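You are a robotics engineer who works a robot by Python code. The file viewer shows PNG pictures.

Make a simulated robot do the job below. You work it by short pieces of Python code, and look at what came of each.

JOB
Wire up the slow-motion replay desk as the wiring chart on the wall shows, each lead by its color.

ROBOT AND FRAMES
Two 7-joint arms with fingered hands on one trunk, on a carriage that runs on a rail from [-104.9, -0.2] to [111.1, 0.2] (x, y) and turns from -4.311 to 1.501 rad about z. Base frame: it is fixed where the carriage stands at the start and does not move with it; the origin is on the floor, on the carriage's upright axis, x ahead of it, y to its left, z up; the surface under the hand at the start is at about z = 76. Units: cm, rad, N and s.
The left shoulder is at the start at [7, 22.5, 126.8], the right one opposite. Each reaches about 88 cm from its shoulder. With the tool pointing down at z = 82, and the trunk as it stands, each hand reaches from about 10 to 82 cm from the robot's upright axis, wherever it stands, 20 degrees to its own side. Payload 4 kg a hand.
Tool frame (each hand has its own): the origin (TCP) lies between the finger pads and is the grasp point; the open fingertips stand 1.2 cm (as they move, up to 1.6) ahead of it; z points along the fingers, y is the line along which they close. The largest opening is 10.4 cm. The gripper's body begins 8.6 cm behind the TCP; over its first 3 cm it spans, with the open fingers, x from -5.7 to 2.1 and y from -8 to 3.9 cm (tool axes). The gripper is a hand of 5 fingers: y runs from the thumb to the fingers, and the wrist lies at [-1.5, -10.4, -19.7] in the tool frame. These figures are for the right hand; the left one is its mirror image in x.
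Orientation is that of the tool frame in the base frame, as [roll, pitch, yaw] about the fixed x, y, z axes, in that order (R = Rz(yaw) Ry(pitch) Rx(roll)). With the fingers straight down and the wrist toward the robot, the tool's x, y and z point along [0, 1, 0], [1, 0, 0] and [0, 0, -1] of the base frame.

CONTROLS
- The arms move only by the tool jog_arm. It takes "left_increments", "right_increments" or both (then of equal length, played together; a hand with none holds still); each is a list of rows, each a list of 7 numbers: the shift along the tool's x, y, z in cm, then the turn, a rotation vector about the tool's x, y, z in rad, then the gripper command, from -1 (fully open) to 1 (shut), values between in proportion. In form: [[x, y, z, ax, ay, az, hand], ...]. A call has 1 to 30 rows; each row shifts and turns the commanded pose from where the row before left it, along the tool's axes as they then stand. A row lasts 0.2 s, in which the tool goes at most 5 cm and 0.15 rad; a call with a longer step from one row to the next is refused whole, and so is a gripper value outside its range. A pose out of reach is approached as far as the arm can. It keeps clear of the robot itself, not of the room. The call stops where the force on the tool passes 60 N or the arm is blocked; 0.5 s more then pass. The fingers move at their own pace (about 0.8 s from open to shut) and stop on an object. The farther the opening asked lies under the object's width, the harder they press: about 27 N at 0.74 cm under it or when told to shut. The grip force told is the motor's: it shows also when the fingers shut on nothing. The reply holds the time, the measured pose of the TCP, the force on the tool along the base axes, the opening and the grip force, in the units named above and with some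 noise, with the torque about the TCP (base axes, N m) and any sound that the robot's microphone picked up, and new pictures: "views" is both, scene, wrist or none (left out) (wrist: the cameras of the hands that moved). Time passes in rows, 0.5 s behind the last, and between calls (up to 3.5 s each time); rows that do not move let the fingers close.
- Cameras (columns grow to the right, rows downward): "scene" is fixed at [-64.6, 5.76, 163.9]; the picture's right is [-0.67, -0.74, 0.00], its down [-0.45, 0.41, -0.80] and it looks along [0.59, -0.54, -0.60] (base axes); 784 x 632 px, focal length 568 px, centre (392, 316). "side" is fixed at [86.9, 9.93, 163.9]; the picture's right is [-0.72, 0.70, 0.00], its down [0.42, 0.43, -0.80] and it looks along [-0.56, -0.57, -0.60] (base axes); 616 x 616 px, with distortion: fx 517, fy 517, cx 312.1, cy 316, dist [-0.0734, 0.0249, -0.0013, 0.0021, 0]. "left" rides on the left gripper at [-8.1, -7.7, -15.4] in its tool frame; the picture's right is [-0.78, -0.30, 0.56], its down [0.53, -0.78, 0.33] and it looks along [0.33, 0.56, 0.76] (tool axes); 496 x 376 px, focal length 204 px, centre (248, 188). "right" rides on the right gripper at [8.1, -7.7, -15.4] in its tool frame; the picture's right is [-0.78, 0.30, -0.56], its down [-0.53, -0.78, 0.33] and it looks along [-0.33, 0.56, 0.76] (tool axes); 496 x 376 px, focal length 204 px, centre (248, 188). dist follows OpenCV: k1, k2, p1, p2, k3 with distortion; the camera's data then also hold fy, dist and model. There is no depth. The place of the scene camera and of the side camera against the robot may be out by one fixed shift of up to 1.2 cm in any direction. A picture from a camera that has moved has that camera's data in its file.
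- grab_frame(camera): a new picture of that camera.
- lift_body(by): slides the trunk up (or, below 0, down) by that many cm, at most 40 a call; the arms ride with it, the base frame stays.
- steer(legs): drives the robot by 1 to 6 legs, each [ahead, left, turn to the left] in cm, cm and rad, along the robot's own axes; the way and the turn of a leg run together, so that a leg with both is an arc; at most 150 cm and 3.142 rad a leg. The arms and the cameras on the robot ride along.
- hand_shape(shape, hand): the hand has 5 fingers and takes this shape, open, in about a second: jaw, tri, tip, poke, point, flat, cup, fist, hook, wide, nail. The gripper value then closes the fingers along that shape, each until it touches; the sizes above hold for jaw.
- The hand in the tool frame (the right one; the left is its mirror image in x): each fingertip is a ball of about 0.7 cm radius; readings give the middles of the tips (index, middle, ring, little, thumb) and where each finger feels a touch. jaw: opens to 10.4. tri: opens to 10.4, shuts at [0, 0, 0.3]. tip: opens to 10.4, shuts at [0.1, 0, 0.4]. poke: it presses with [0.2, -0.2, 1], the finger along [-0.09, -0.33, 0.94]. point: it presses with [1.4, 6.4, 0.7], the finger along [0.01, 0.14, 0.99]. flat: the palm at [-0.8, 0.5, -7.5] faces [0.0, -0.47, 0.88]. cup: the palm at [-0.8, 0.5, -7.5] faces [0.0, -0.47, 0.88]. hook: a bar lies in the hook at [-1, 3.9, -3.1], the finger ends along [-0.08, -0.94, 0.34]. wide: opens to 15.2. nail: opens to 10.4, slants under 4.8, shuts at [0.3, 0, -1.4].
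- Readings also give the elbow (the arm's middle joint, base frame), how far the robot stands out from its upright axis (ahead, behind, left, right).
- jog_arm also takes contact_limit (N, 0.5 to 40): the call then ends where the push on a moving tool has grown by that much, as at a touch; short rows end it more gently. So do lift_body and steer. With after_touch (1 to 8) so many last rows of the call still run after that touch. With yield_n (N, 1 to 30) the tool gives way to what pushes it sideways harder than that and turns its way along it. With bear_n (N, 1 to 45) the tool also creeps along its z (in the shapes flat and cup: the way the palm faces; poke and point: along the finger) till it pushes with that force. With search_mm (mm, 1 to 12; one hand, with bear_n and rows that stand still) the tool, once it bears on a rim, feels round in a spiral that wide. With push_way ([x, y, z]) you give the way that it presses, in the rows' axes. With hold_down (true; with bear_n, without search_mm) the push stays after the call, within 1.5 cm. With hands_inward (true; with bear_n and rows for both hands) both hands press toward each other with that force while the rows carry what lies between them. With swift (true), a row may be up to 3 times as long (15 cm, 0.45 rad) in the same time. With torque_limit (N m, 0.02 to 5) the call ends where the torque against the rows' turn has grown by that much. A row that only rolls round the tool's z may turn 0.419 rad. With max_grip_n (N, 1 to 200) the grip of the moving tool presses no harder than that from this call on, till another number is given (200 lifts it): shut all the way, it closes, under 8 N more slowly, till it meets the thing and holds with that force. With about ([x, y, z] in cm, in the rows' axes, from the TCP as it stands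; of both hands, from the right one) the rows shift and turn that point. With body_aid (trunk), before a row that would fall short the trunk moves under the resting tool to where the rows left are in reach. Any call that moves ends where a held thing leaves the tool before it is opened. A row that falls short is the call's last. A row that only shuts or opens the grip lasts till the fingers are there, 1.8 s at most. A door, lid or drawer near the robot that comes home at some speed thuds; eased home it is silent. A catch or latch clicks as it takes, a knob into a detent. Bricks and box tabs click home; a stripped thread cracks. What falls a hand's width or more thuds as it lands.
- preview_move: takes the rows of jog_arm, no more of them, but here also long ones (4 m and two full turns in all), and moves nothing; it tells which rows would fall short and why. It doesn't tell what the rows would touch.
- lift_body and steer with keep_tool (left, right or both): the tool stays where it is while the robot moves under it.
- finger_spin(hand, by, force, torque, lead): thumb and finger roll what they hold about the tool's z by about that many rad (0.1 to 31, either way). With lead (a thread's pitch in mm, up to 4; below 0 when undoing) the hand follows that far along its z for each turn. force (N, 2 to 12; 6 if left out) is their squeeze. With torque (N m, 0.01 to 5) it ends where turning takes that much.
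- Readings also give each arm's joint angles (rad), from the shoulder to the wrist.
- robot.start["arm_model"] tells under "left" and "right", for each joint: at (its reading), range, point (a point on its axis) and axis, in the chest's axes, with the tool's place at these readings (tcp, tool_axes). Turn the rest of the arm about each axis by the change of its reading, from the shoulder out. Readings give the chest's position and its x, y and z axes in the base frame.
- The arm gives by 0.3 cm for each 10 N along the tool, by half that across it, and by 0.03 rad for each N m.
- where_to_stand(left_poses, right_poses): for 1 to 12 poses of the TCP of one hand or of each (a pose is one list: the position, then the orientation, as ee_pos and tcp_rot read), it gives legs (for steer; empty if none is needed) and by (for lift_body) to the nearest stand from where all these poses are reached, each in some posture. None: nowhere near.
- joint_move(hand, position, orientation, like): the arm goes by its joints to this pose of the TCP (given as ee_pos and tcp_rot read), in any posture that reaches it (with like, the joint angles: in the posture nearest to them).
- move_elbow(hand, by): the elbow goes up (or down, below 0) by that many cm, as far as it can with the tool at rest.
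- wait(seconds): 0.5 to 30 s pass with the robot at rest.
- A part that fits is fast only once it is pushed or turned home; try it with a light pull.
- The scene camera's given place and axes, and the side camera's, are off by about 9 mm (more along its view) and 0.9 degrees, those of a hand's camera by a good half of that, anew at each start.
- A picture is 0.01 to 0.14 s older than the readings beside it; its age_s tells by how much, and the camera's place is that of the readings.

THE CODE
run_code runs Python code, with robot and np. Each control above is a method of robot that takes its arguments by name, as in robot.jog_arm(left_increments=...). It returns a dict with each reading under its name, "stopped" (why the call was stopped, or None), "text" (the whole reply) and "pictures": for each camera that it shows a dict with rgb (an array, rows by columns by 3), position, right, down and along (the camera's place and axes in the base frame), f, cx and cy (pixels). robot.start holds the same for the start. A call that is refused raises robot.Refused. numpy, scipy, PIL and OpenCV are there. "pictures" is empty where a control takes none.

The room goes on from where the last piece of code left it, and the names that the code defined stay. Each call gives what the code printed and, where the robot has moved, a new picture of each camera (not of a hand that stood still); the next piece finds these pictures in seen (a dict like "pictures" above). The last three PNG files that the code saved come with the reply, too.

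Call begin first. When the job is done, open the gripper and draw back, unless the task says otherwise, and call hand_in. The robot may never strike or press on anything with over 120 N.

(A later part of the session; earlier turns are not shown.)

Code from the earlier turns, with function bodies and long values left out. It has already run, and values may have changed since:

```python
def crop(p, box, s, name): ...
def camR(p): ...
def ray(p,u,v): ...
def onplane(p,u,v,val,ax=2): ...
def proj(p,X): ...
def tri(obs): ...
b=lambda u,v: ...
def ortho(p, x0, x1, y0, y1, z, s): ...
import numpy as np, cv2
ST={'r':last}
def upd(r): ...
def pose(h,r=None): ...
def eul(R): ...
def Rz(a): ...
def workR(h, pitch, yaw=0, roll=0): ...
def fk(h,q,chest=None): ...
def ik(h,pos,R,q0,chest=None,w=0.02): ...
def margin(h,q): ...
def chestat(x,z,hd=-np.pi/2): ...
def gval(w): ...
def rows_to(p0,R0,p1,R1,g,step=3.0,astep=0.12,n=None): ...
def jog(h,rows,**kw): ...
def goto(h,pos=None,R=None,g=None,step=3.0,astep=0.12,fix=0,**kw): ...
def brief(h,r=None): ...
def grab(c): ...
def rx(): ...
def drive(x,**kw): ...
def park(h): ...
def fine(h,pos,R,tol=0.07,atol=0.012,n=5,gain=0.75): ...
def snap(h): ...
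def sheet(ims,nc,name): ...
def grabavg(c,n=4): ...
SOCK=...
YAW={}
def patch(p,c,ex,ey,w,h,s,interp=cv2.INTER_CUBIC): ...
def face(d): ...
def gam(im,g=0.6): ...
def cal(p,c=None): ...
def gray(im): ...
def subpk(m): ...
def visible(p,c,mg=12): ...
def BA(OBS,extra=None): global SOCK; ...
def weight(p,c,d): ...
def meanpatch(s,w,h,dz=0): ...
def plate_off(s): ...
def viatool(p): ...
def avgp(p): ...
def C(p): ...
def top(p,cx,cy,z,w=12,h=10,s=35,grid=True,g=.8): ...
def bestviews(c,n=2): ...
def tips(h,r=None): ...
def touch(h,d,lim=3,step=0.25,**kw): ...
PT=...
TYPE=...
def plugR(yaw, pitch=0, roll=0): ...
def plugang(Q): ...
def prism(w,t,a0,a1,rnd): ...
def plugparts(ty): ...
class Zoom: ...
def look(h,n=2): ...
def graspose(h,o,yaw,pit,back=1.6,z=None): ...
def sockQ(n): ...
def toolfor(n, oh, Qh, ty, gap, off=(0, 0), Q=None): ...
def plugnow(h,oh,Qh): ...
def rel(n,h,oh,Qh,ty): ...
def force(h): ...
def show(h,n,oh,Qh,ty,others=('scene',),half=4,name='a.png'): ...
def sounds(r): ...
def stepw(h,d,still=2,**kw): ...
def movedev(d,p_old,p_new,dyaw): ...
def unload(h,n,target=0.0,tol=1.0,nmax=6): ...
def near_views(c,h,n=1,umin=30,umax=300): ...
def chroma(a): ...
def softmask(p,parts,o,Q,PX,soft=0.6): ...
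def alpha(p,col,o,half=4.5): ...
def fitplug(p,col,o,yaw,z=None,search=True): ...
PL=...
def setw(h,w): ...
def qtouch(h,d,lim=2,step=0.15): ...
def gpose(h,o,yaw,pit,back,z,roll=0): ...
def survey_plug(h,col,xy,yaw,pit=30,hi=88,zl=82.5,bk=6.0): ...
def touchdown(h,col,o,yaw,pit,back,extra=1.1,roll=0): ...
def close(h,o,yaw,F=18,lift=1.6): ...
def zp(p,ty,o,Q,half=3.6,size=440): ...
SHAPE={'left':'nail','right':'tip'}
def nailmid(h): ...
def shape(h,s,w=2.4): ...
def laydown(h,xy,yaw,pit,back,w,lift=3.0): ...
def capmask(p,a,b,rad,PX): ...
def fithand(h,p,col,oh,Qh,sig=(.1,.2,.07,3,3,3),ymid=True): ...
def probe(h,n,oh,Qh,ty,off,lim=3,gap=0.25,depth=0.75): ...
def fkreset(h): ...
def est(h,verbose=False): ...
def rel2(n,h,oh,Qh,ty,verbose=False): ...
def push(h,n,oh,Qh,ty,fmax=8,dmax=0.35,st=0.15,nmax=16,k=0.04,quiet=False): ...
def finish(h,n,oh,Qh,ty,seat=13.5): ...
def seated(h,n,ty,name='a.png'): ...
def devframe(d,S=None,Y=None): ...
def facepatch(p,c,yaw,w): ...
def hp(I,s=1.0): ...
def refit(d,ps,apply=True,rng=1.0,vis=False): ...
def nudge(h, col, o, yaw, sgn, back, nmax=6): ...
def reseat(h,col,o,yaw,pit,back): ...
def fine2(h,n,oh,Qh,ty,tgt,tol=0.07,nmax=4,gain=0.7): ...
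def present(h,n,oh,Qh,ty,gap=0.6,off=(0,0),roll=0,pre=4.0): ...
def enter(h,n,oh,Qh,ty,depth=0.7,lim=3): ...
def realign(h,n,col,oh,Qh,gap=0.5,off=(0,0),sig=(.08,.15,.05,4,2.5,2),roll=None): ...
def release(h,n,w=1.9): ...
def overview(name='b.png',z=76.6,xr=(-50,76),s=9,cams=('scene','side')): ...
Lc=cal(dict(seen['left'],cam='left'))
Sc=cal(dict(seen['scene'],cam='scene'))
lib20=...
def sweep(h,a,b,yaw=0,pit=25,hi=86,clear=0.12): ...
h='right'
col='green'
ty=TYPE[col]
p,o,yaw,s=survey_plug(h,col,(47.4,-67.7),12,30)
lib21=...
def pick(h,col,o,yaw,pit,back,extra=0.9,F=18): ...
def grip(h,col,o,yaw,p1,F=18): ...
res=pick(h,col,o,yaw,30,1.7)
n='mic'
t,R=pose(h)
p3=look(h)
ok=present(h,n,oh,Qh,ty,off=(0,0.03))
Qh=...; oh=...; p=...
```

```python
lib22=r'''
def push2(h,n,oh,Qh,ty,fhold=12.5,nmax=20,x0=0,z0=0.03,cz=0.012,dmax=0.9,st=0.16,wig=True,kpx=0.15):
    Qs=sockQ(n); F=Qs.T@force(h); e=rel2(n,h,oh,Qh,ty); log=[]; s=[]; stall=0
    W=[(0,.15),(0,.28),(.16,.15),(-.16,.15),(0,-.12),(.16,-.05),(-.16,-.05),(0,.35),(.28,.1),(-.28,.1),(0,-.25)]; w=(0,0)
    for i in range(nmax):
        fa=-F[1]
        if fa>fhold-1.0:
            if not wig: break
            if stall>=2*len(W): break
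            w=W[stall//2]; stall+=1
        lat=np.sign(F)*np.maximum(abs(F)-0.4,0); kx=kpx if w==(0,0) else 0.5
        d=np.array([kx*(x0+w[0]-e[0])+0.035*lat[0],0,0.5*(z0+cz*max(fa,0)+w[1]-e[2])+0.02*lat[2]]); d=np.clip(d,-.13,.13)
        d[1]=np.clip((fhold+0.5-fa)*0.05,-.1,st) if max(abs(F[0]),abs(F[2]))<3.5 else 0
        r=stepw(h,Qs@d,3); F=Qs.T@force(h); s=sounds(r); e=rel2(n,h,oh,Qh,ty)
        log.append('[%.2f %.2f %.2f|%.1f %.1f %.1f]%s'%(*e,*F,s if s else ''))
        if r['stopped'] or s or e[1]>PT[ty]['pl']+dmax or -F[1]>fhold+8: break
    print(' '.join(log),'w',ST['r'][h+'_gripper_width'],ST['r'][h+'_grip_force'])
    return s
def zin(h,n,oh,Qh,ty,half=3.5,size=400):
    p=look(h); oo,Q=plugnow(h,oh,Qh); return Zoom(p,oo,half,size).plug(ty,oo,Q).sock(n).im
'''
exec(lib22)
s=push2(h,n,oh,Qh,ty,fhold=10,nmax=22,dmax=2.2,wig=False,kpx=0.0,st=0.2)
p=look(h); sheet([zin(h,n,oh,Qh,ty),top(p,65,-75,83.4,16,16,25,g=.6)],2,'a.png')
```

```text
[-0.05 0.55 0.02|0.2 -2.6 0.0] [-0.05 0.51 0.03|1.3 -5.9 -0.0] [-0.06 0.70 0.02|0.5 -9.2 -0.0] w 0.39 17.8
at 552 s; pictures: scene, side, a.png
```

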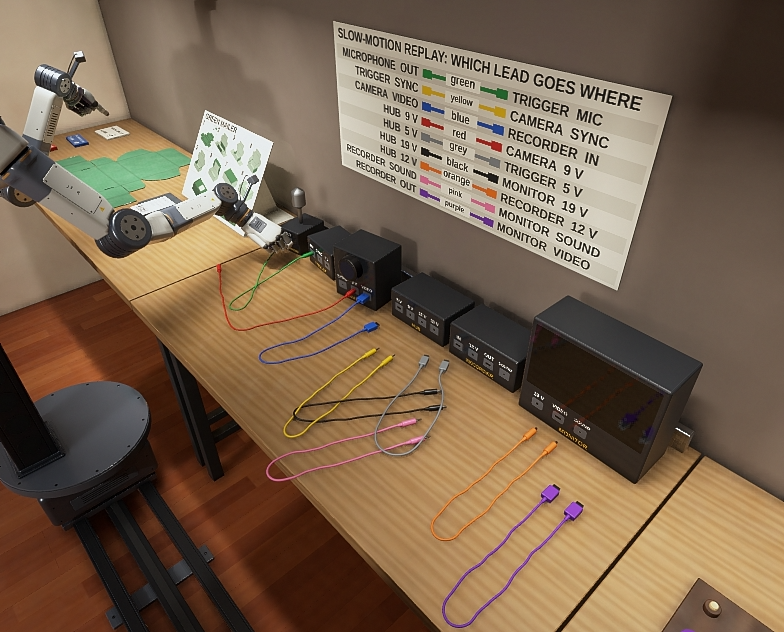

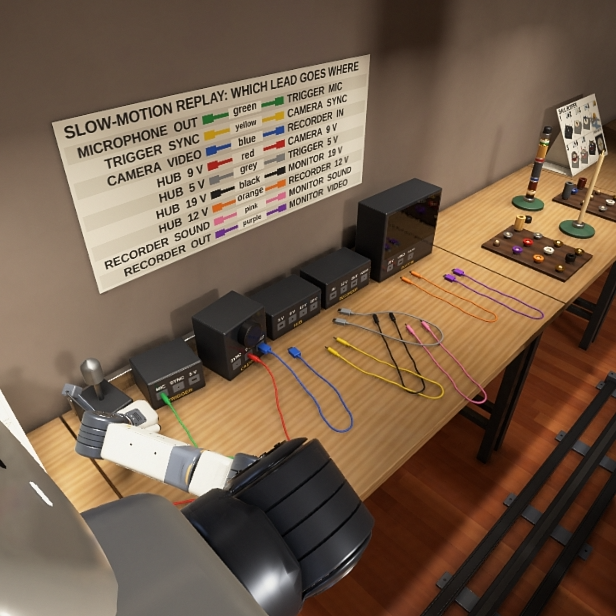

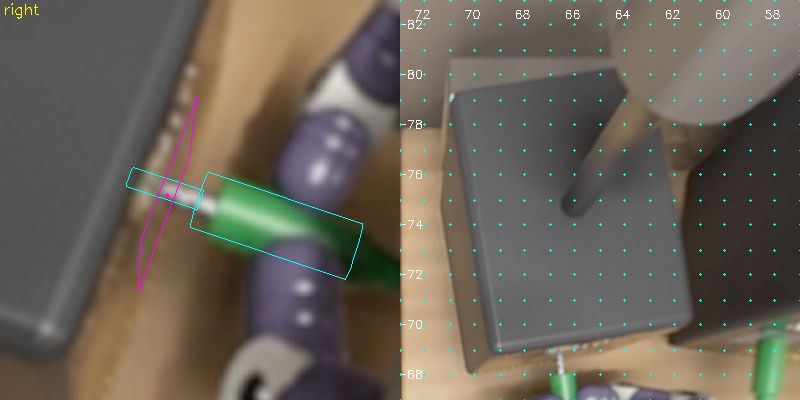

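```python
s=push2(h,n,oh,Qh,ty,fhold=13,nmax=14,dmax=1.2,x0=-0.06)
p=look(h); sheet([zin(h,n,oh,Qh,ty),top(p,65,-75,83.4,16,16,25,g=.6)],2,'a.png')
```

```text
[-0.07 0.84 0.12|0.2 -8.1 0.7] [-0.05 0.92 0.16|0.5 -10.6 0.6] [-0.04 1.04 0.09|0.1 -11.7 0.6] [-0.03 1.24 0.21|0.1 -9.8 0.5] [-0.10 1.32 0.18|1.4 -10.0 0.5] [-0.04 1.33 0.15|0.7 -11.3 0.7] [-0.09 1.54 0.18|0.7 -10.6 0.9] [0.02 1.82 0.23|2.5 -9.9 1.1] [0.18 1.98 0.39|3.2 -8.0 1.0] [0.23 2.01 0.32|3.1 -9.0 2.4] [0.22 2.15 0.29|2.5 -10.9 3.4] [0.29 2.23 0.23|2.2 -12.6 3.3] [0.18 2.22 0.23|3.7 -13.2 2.3] [0.17 2.22 0.24|3.7 -12.8 2.6] w 0.47 17.6
at 566 s; pictures: scene, right, side, a.png
```

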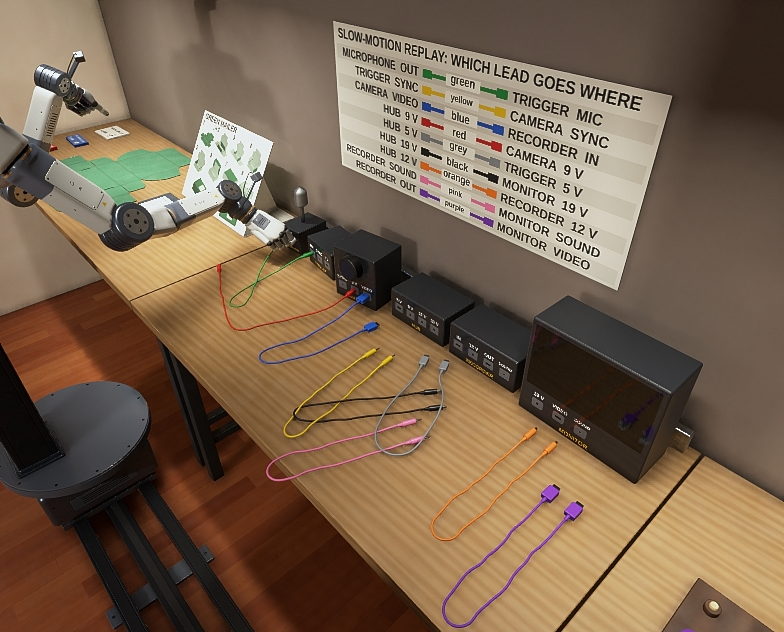

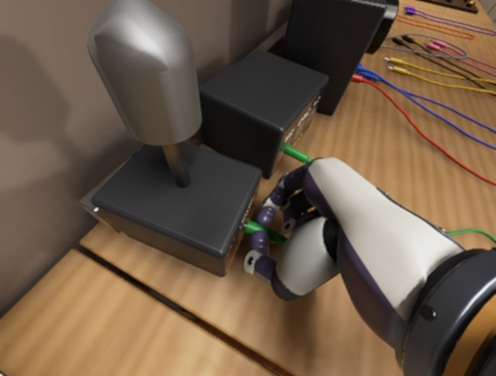

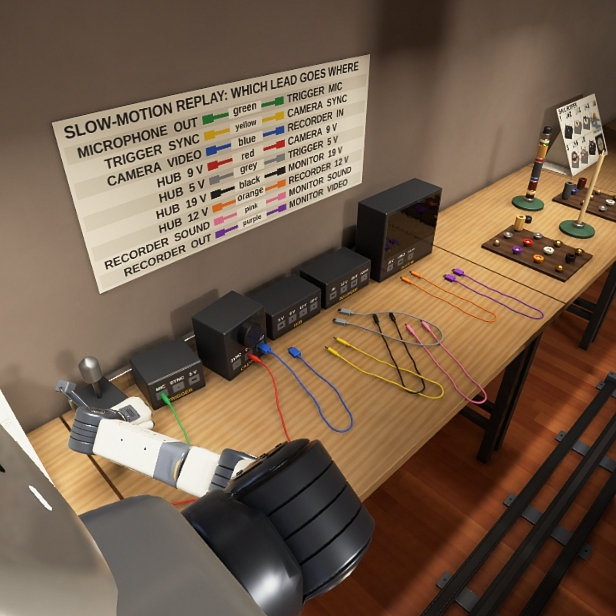

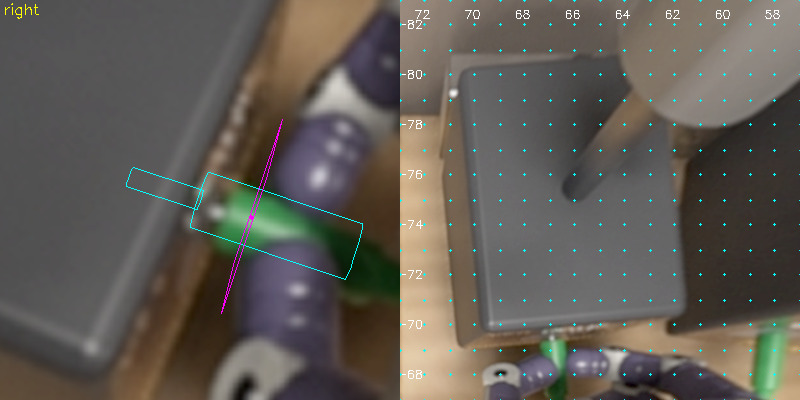

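```python
movedev('mic',[69.2,-68.9],[69.5,-69.7],-4.4); print(SOCK['mic'],rel2(n,h,oh,Qh,ty))
t,R=pose(h); oo,Q=plugnow(h,oh,Qh); piv=oo-Q[:,1]*0.5; Rr_=Rz(np.radians(-3.5))
goto(h,piv+Rr_@(t-piv)+[0,0.1,0.08],Rr_@R); upd(robot.wait(seconds=0.5)); print(sockQ(n).T@force(h),sounds(ST['r']))
s=push(h,n,oh,Qh,ty,fmax=16,dmax=1.2,nmax=10,k=0.04)
p=look(h); sheet([zin(h,n,oh,Qh,ty),top(p,65,-75,83.4,16,16,25,g=.6)],2,'a.png')
```

```text
[ 65.47 -69.84  79.77] [0.09 1.72 0.28]
[ 2.18 -7.54  0.73] []
[0.07 1.93 0.32|1.4 -9.9 0.7]['heard: snap'] w 0.39 18.2
at 569 s; pictures: scene, right, side, a.png
```

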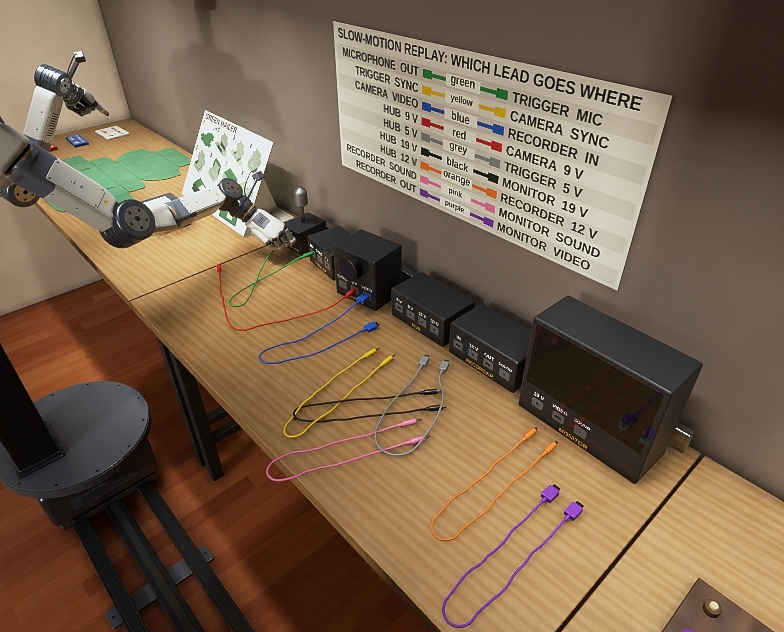

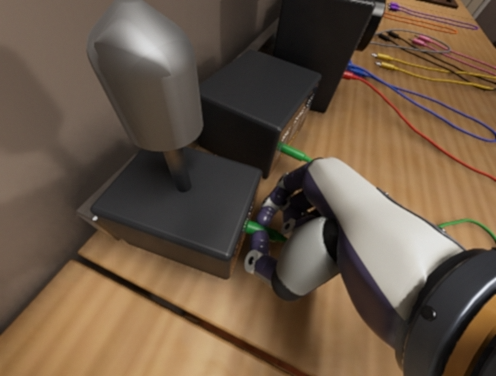

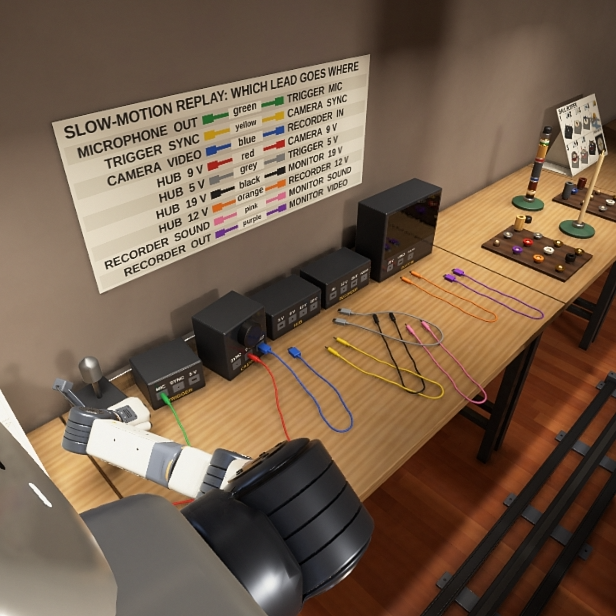

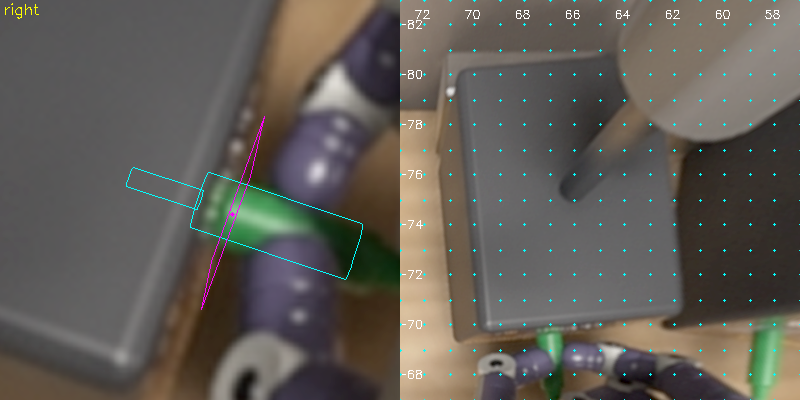

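```python
finish(h,n,oh,Qh,ty,seat=12)
goto(h,[62,-57,88],workR(h,45,15)); p=look(h); refit('mic',[p]); ia=Zoom(p,(SOCK['mic']+SOCK['tmic'])/2,9,500).im
park('right'); drive(-19)
h='left'; col='yellow'; ty=TYPE[col]; shape(h,'nail')
p,o,yaw,s=survey_plug(h,col,PL['Y1'][1],PL['Y1'][2],28)
p1=touchdown(h,col,o,yaw,28,1.7,0.9)
if tips(h)[[0,4],2].mean()>77.06:
    p,o,yaw=nudge(h,col,o,yaw,+1,1.7); p1=reseat(h,col,o,yaw,28,1.7)
sheet([ia,zp(p1,ty,o,plugR(yaw),5,500)],2,'a.png')
```

```text
[0.08 2.03 0.26|1.1 -12.1 0.8] w 0.4 18.6
pull test [-0.51  2.73  1.43] moved -0.14 depth 1.84 [] [0.12 0.75 0.88]
refit mic dx,dy [ 0.11 -0.15] dyaw 1.39 ncc [0.92]
fit [ 13.47 -57.83  76.45] -0.4 0.98
touch True [None, None, None, None, [0.15, -1.99, -0.83]] tips rel [[1.77, -1.72, 0.47], [-1.76, -1.77, 0.44]] z [76.92 76.89] q [0.147, 0.222, -0.223, 1.463, -0.511, -1.328, 2.056]
at 607 s; pictures: scene, right, left, side, a.png
```

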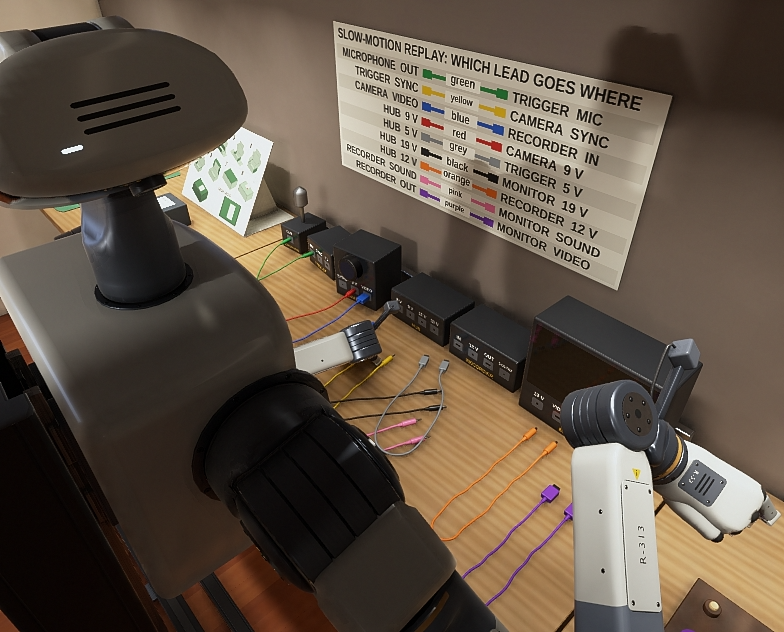

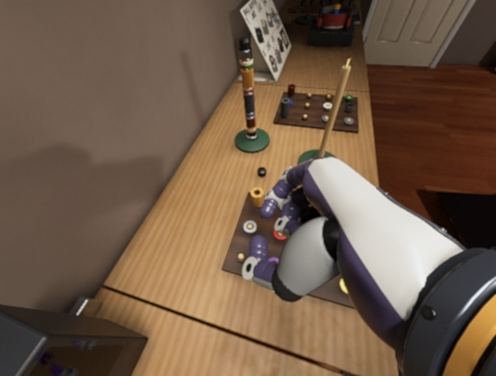

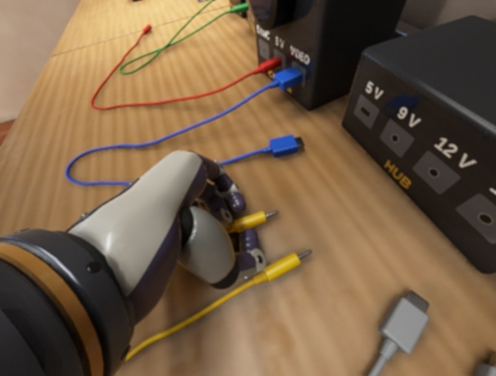

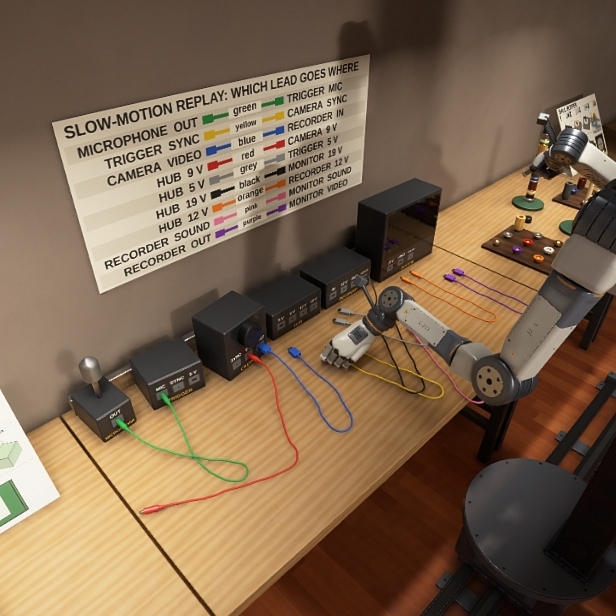

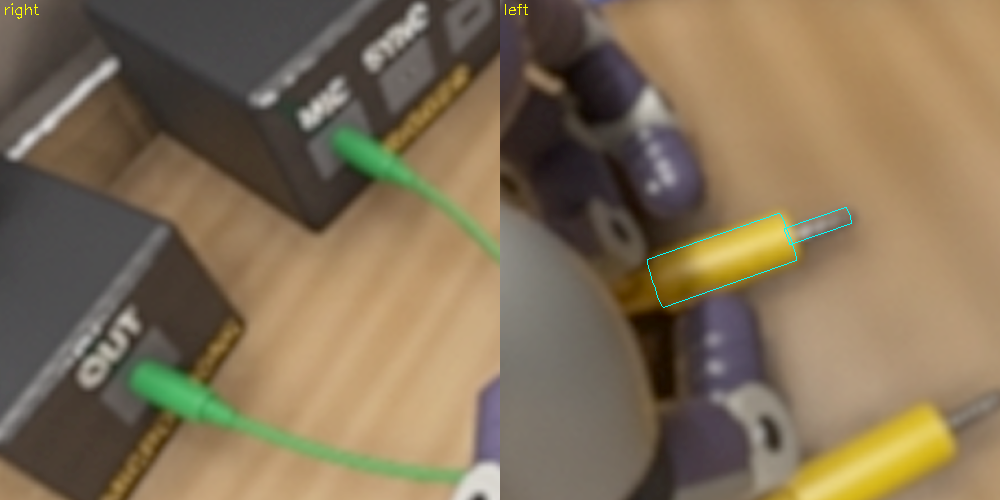

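```python
oh,Qh=grip(h,col,o,yaw,p1); n='tsync'
t,R=pose(h); goto(h,[t[0],-55,88],R,step=1.0)
for x in (0,18):
    r=drive(x); print(r[h+'_gripper_width'],r[h+'_grip_force'])
    if r['stopped']: break
p3=look(h); oh,Qh=fithand(h,p3,col,oh,Qh); oo,Q=plugnow(h,oh,Qh); refit('trig',[p3],False)
sheet([zp(p3,ty,oo,Q,size=360)],1,'a.png')
```

```text
shut w 0.89 2.8 [[-0.11, 0.67, -1.07], None, None, None, [-0.2, -0.64, -1.37]]
held w 0.47 8.1 [[-0.36, 0.4, -1.25], None, None, None, [-0.27, -0.62, -1.2]] [-0.43, 0.9, -1.36] [-0.31, -1.24, -1.55]
inhand d(side,fwd,up,yaw,pitch,roll) [ 0.07  0.06  0.05 -0.54  0.17  0.62] tip shift [0.05 0.06 0.06]
0.47 8.1
0.45 8.2
inhand d(side,fwd,up,yaw,pitch,roll) [ 0.02 -0.01  0.02  5.19  2.53  0.29] tip shift [ 0.29 -0.02  0.16]
refit trig dx,dy [0.07 0.01] dyaw 0.05 ncc [0.96]
at 621 s; pictures: scene, right, left, side, a.png
```

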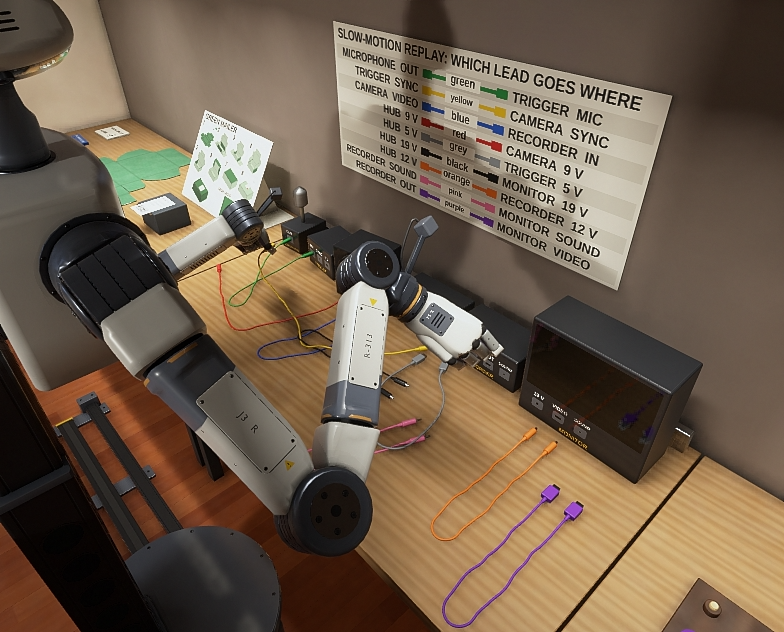

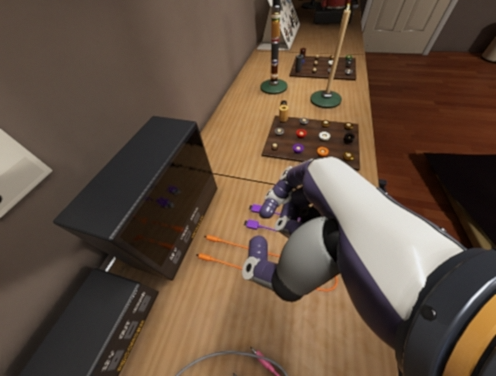

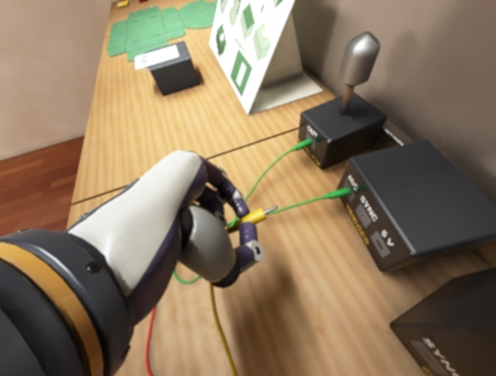

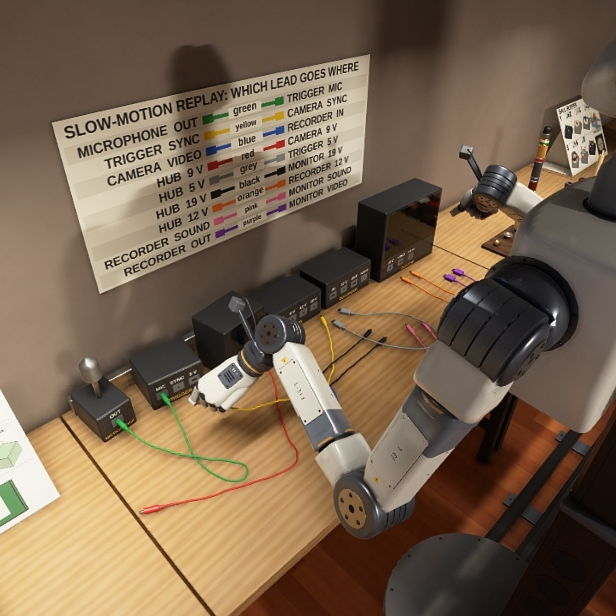

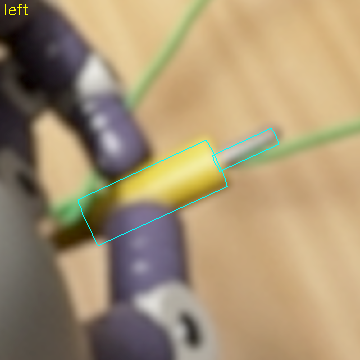

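```python
overview(xr=(-20,60),s=13)
```

```text
at 621 s; pictures: b.png
```

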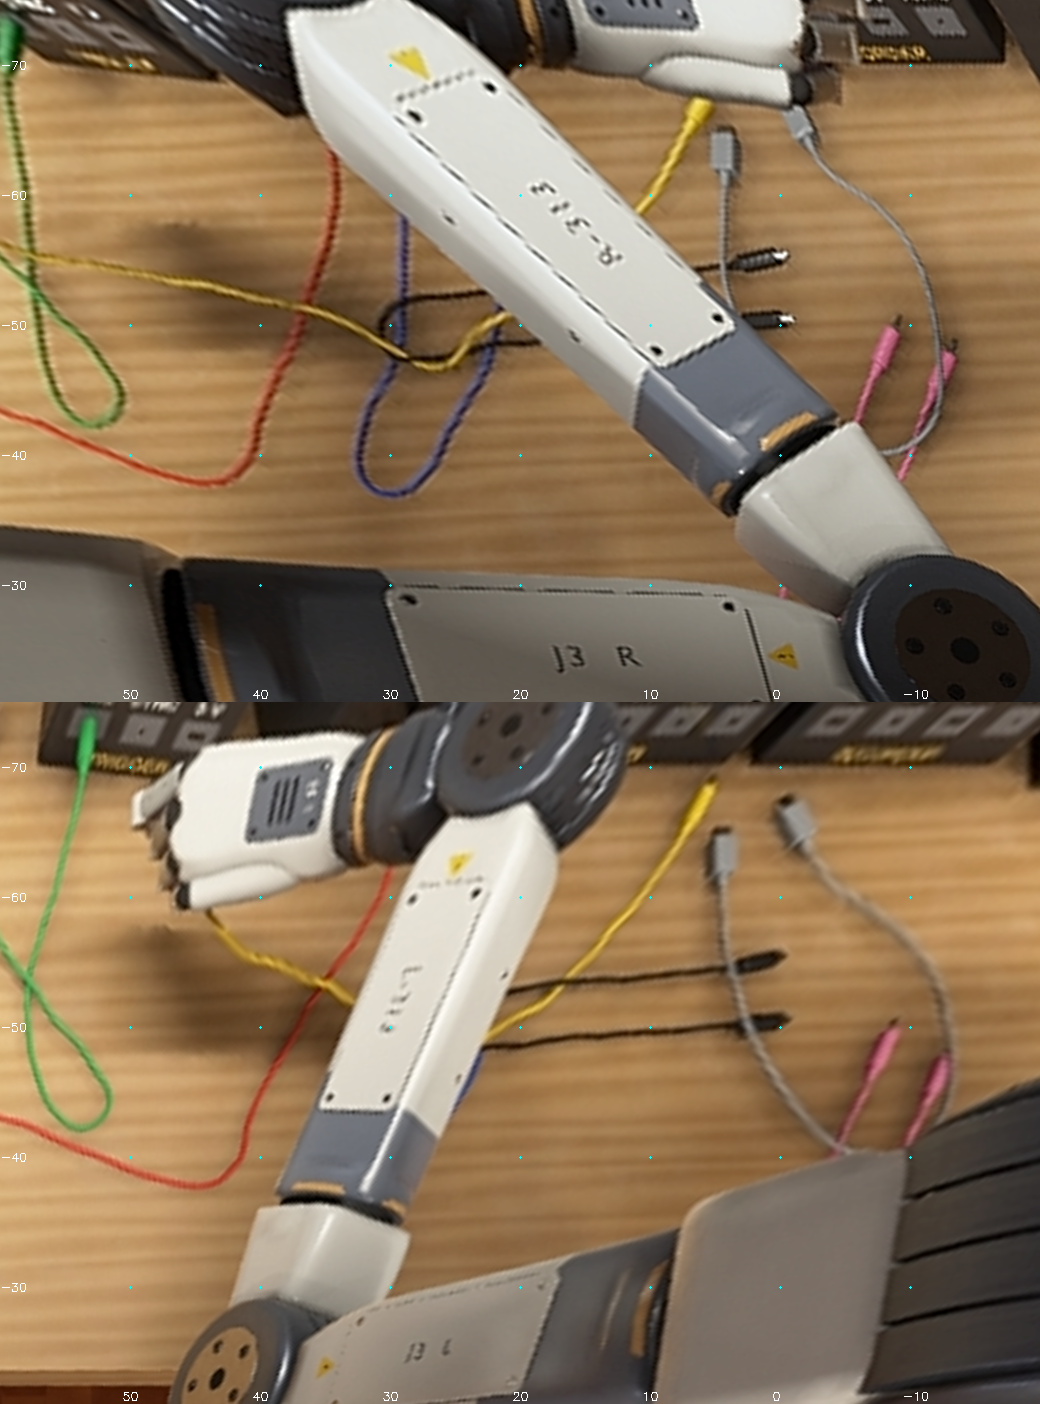

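```python
lib23=r'''
def approach(h,n,col,oh,Qh,roll=0,z0=0.03,pre=4.0):
    ty=TYPE[col]
    if not present(h,n,oh,Qh,ty,off=(0,z0),roll=roll,pre=pre): 
        sheet([zin(h,n,oh,Qh,ty,6,500)],1,'a.png'); return oh,Qh,None
    oh,Qh=realign(h,n,col,oh,Qh,off=(0,z0)); i0=zin(h,n,oh,Qh,ty,3)
    e=enter(h,n,oh,Qh,ty); sheet([i0,zin(h,n,oh,Qh,ty,3)],2,'a.png'); return oh,Qh,e
'''
exec(lib23)
oh,Qh,e=approach(h,n,col,oh,Qh,roll=12)
```

```text
presented [ 0.03 -0.58  0.08] [-6.66 -0.37 11.94] q [0.436, 0.22, -0.339, 1.15, -0.571, -1.237, 1.906] [[-0.09, 0.36, -0.98], None, None, None, [-0.34, -0.68, -1.22]]
inhand d(side,fwd,up,yaw,pitch,roll) [-0.11  0.05 -0.02  4.15  1.17  0.05] tip shift [0.11 0.04 0.04]
realigned [-0.   -0.54  0.06] [-6.56  0.27 12.16]
enter [-0.02 -0.54  0.07] -> [ 0.14  0.23 -0.06] F [2.41 0.34 0.15] True []
at 634 s; pictures: scene, left, side, a.png
```

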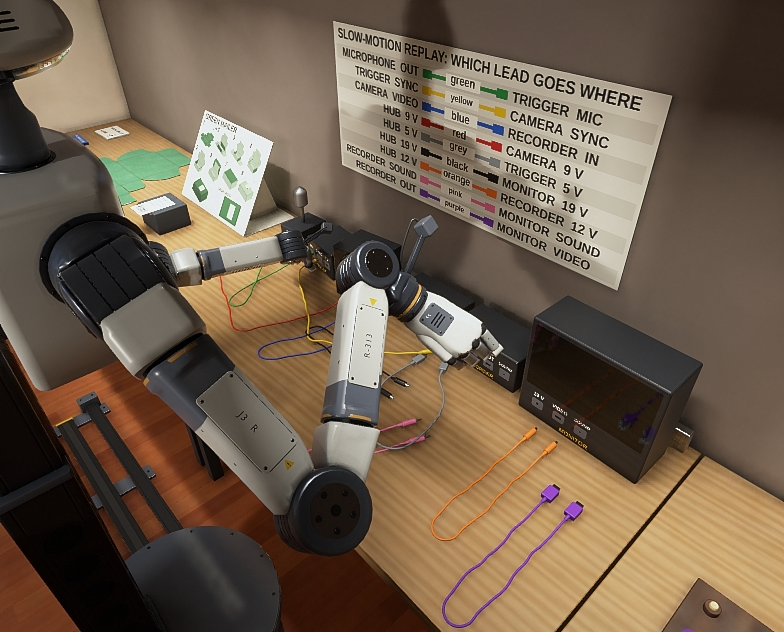

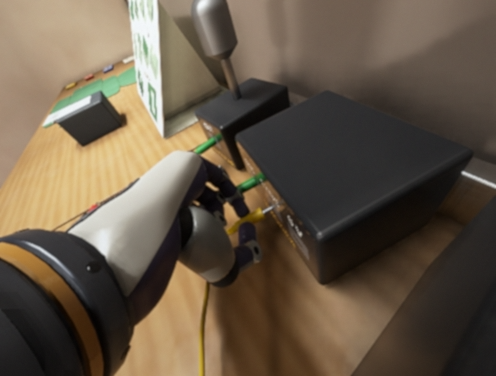

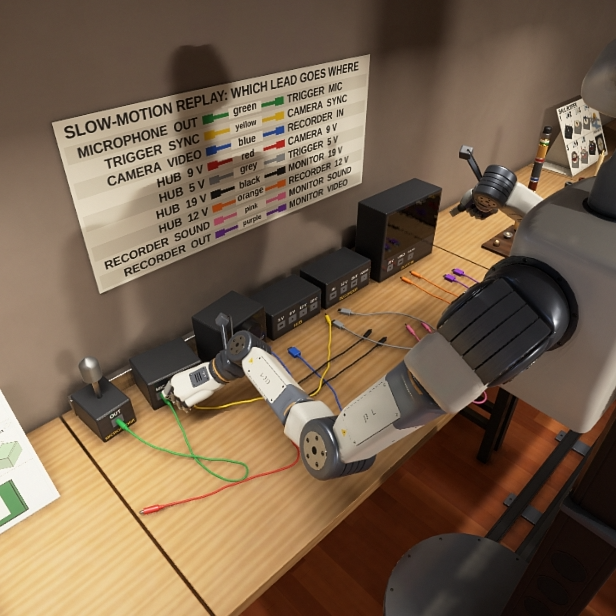

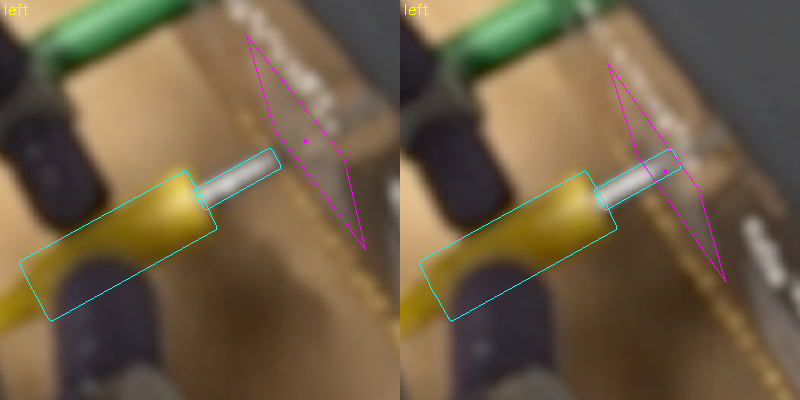

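```python
s=push2(h,n,oh,Qh,ty,fhold=13,nmax=16,dmax=1.0,x0=0.2,kpx=0.05)
p=look(h); sheet([zin(h,n,oh,Qh,ty),top(p,50,-75,84,16,16,25,g=.6)],2,'a.png')
```

```text
[0.18 0.26 -0.06|2.3 -2.4 -0.7] [0.27 0.24 0.04|1.7 -4.2 -1.1] [0.24 0.33 -0.06|2.3 -6.9 -0.8] [0.21 0.46 0.03|1.2 -7.1 -0.9] [0.36 0.47 0.01|0.1 -10.1 -0.4] [0.18 0.75 0.08|-1.6 -9.8 -0.8] [0.12 0.80 0.12|-2.0 -11.6 -1.1] [0.05 0.95 0.09|-3.0 -11.8 -1.3] [0.01 1.00 0.16|-2.4 -10.2 -1.7] [-0.16 1.05 0.10|-2.3 -10.8 -0.5] [-0.30 1.33 0.15|-2.8 -11.7 -1.2] [-0.31 1.35 0.13|-3.3 -13.2 -0.8] [-0.23 1.31 0.16|-4.4 -13.7 -0.4] [-0.18 1.34 0.26|-5.2 -11.9 -1.2] [-0.18 1.34 0.26|-5.7 -12.2 -1.1] [-0.20 1.25 0.33|-4.8 -11.9 -1.7] w 0.38 18.7
at 649 s; pictures: scene, left, side, a.png
```

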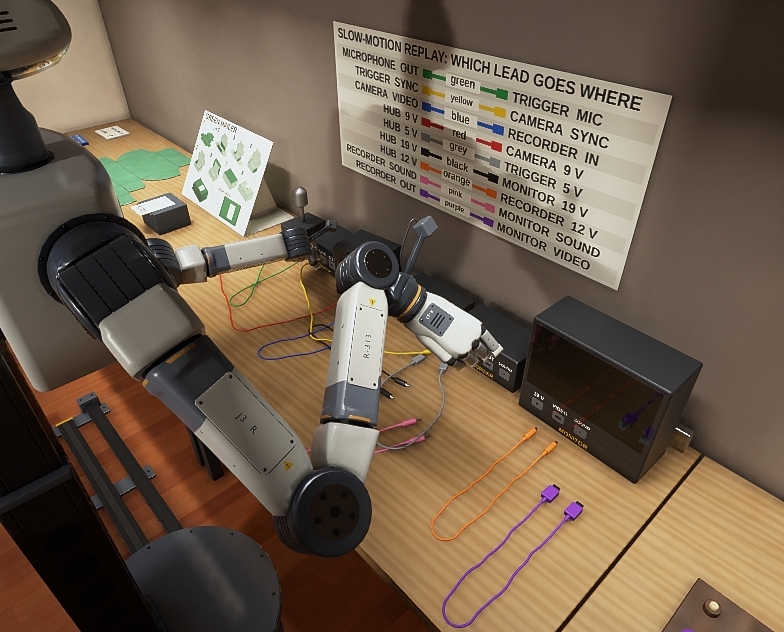

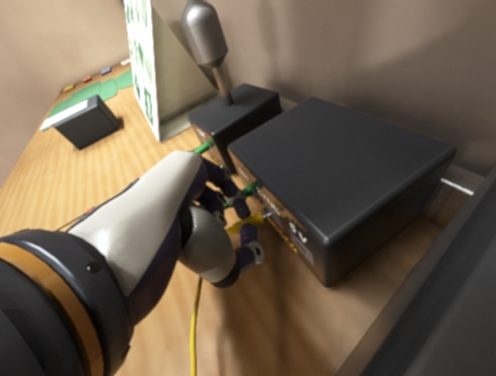

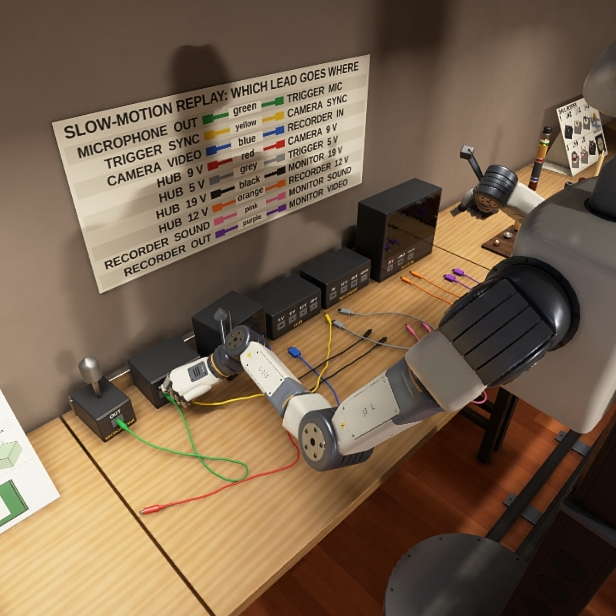

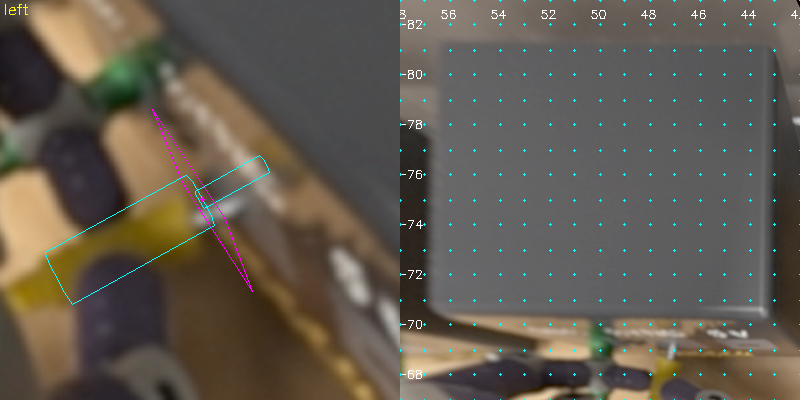

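```python
Qs=sockQ(n); stepw(h,Qs@np.array([-0.2,-0.45,-0.1]),2); print(Qs.T@force(h))
goto(h,pose(h)[0]+Qs@np.array([-0.1,-2.5,0]),None,step=0.4); brief(h)
movedev('trig',[56.95,-70.65],[56.5,-70.45],6.2)
p=look(h); refit('trig',[p]); print(SOCK['tsync'],YAW['trig'])
oh,Qh=fithand(h,p,col,oh,Qh,(.1,.2,.07,6,3,2)); sheet([zin(h,n,oh,Qh,ty,5,500)],1,'a.png')
```

```text
[-3.05 -5.94 -0.73]
ee_pos: [51.05, -65.91, 79.19] | tcp_rot: [2.936, 0.384, 1.225] | wrist_force: [-0.4, -0.2, -0.3] | moment: [0.0, -0.02, 0.0] | gripper_width: 0.37 | grip_force: 8.2 | touch: [[-0.23, 0.25, -1.15], -, -, -, [-0.47, -0.69, -0.99]] | joint angles: [0.398, 0.241, -0.326, 1.223, -0.538, -1.229, 1.819]
refit trig dx,dy [-0.19 -0.13] dyaw -0.3 ncc [0.9]
[ 49.7 -70.4  79.8] -0.69395932528617
inhand d(side,fwd,up,yaw,pitch,roll) [-0.14 -0.11 -0.06 -2.56  0.2  -0.05] tip shift [-0.27 -0.12 -0.05]
at 653 s; pictures: scene, left, side, a.png
```

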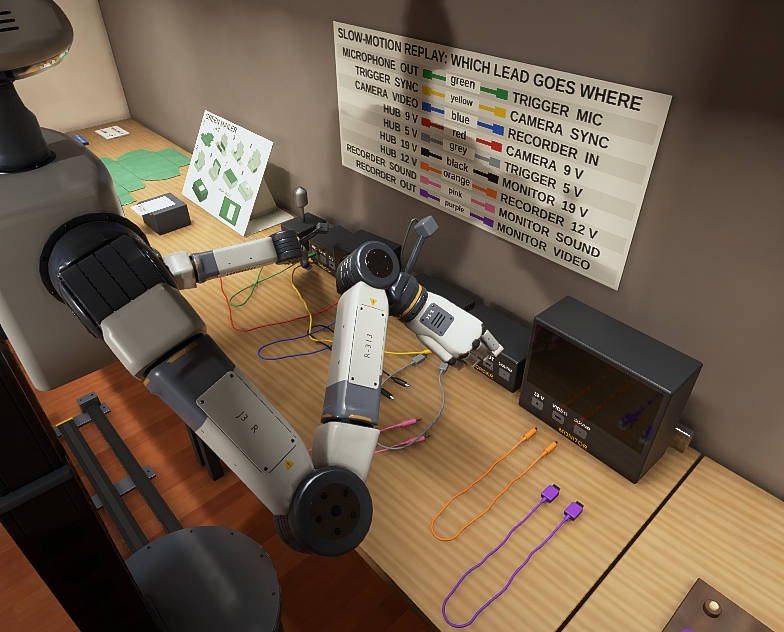

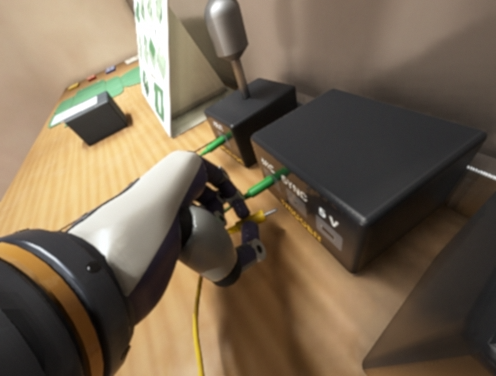

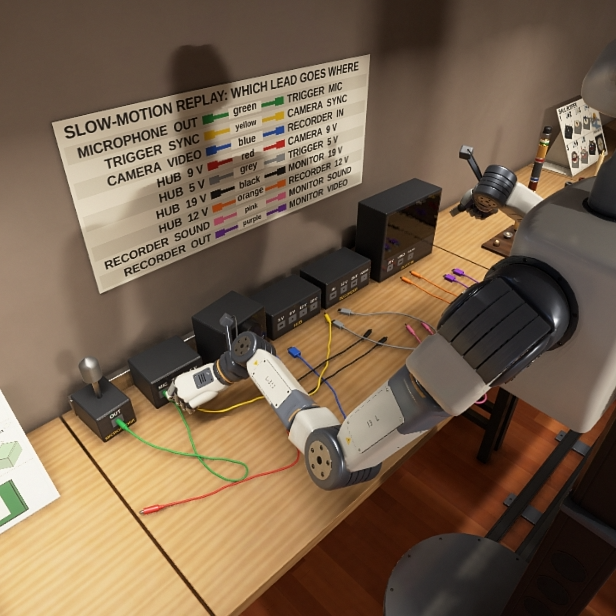

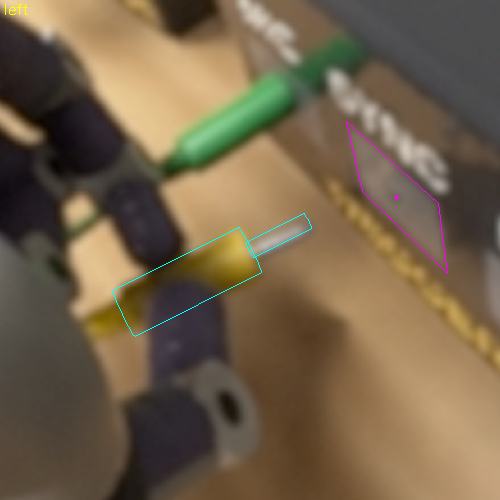

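```python
oh,Qh,e=approach(h,n,col,oh,Qh,roll=12,pre=2.0)
if e is not None and e[1]>0.12:
    s=push2(h,n,oh,Qh,ty,fhold=13,nmax=18,dmax=0.9,x0=e[0]+0.03*np.clip((sockQ(n).T@force(h))[0],-2,2),kpx=0.1)
    sheet([zin(h,n,oh,Qh,ty)],1,'b.png')
```

```text
presented [ 0.01 -0.61 -0.01] [-0.24  0.09 12.04] q [0.51, 0.18, -0.372, 1.049, -0.583, -1.318, 1.976] [[-0.25, 0.31, -0.96], None, None, None, [-0.38, -0.69, -1.07]]
inhand d(side,fwd,up,yaw,pitch,roll) [ 0.    0.05 -0.02 -4.58 -0.67 -0.01] tip shift [-0.24  0.04 -0.06]
realigned [ 0.07 -0.54  0.06] [-0.95 -0.55 11.92]
enter [ 0.07 -0.52  0.06] -> [ 0.09  0.09 -0.13] F [-0.43 -1.01 -0.06] True []
at 660 s; pictures: scene, left, side, a.png
```

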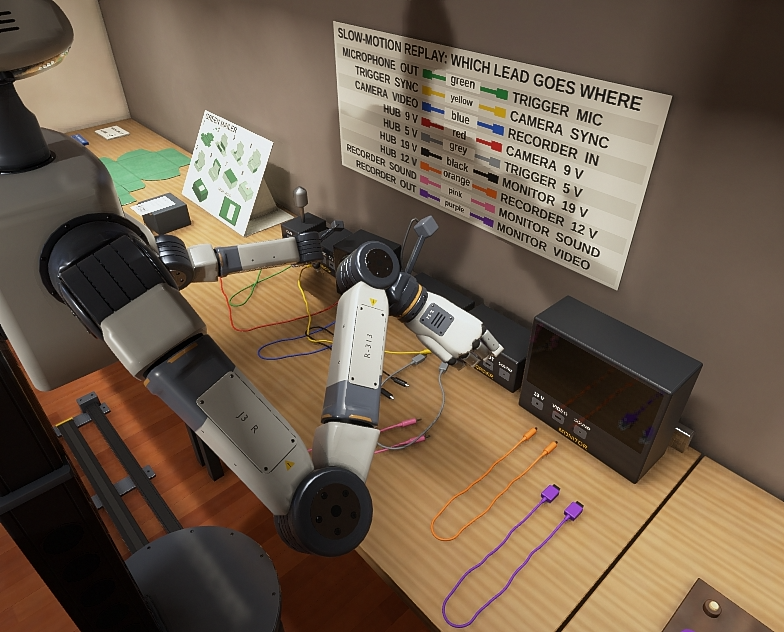

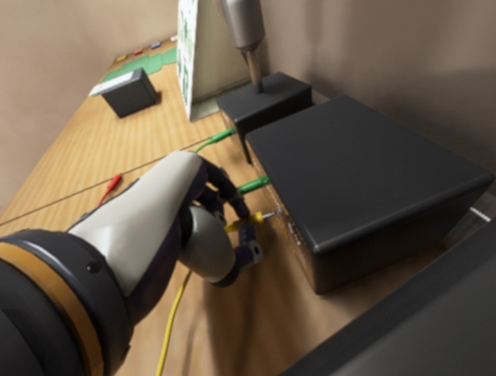

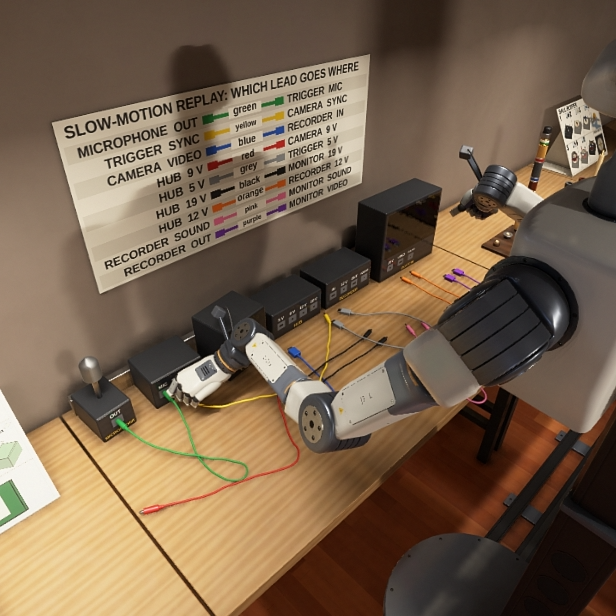

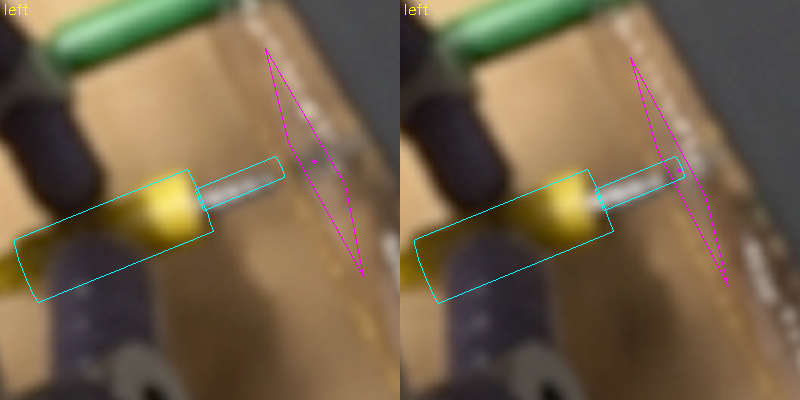

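```python
lib24=r'''
def probe(h,n,oh,Qh,ty,off,lim=2.5,gap=0.3,depth=0.6):
    Qs=sockQ(n); e=rel2(n,h,oh,Qh,ty)
    if e[1]>-gap+0.1: stepw(h,Qs[:,1]*(-gap-e[1]),0)
    e0=fine2(h,n,oh,Qh,ty,[off[0],-gap,off[1]],tol=0.06,nmax=4,gain=0.8)
    r=qtouch(h,Qs[:,1]*(depth-e0[1]),lim,0.12); upd(robot.wait(seconds=0.5))
    e=rel2(n,h,oh,Qh,ty); F=Qs.T@force(h); print('probe',off,'from',e0,'to',e,'F',F,bool(r['stopped']),sounds(r)); return e,F
'''
exec(lib24)
ims=[]
for off in [(0.0,0.2),(0.22,0.15),(0.25,-0.15),(-0.15,0.35)]:
    e,F=probe(h,n,oh,Qh,ty,off); ims.append(zin(h,n,oh,Qh,ty,2.5,330))
    if e[1]>0.3: break
sheet(ims,4,'a.png')
```

```text
probe (0.0, 0.2) from [-0.01 -0.33  0.17] to [0.07 0.04 0.13] F [-0.27 -0.92  0.26] True []
probe (0.22, 0.15) from [ 0.26 -0.29  0.2 ] to [0.23 0.08 0.13] F [ 0.33 -0.76  0.09] True []
probe (0.25, -0.15) from [ 0.22 -0.25 -0.15] to [ 0.15  0.08 -0.13] F [ 0.18 -1.88  0.03] True []
probe (-0.15, 0.35) from [-0.12 -0.21  0.24] to [-0.13  0.04  0.27] F [-0.18 -0.44  0.07] True []
at 679 s; pictures: scene, left, side, a.png
```

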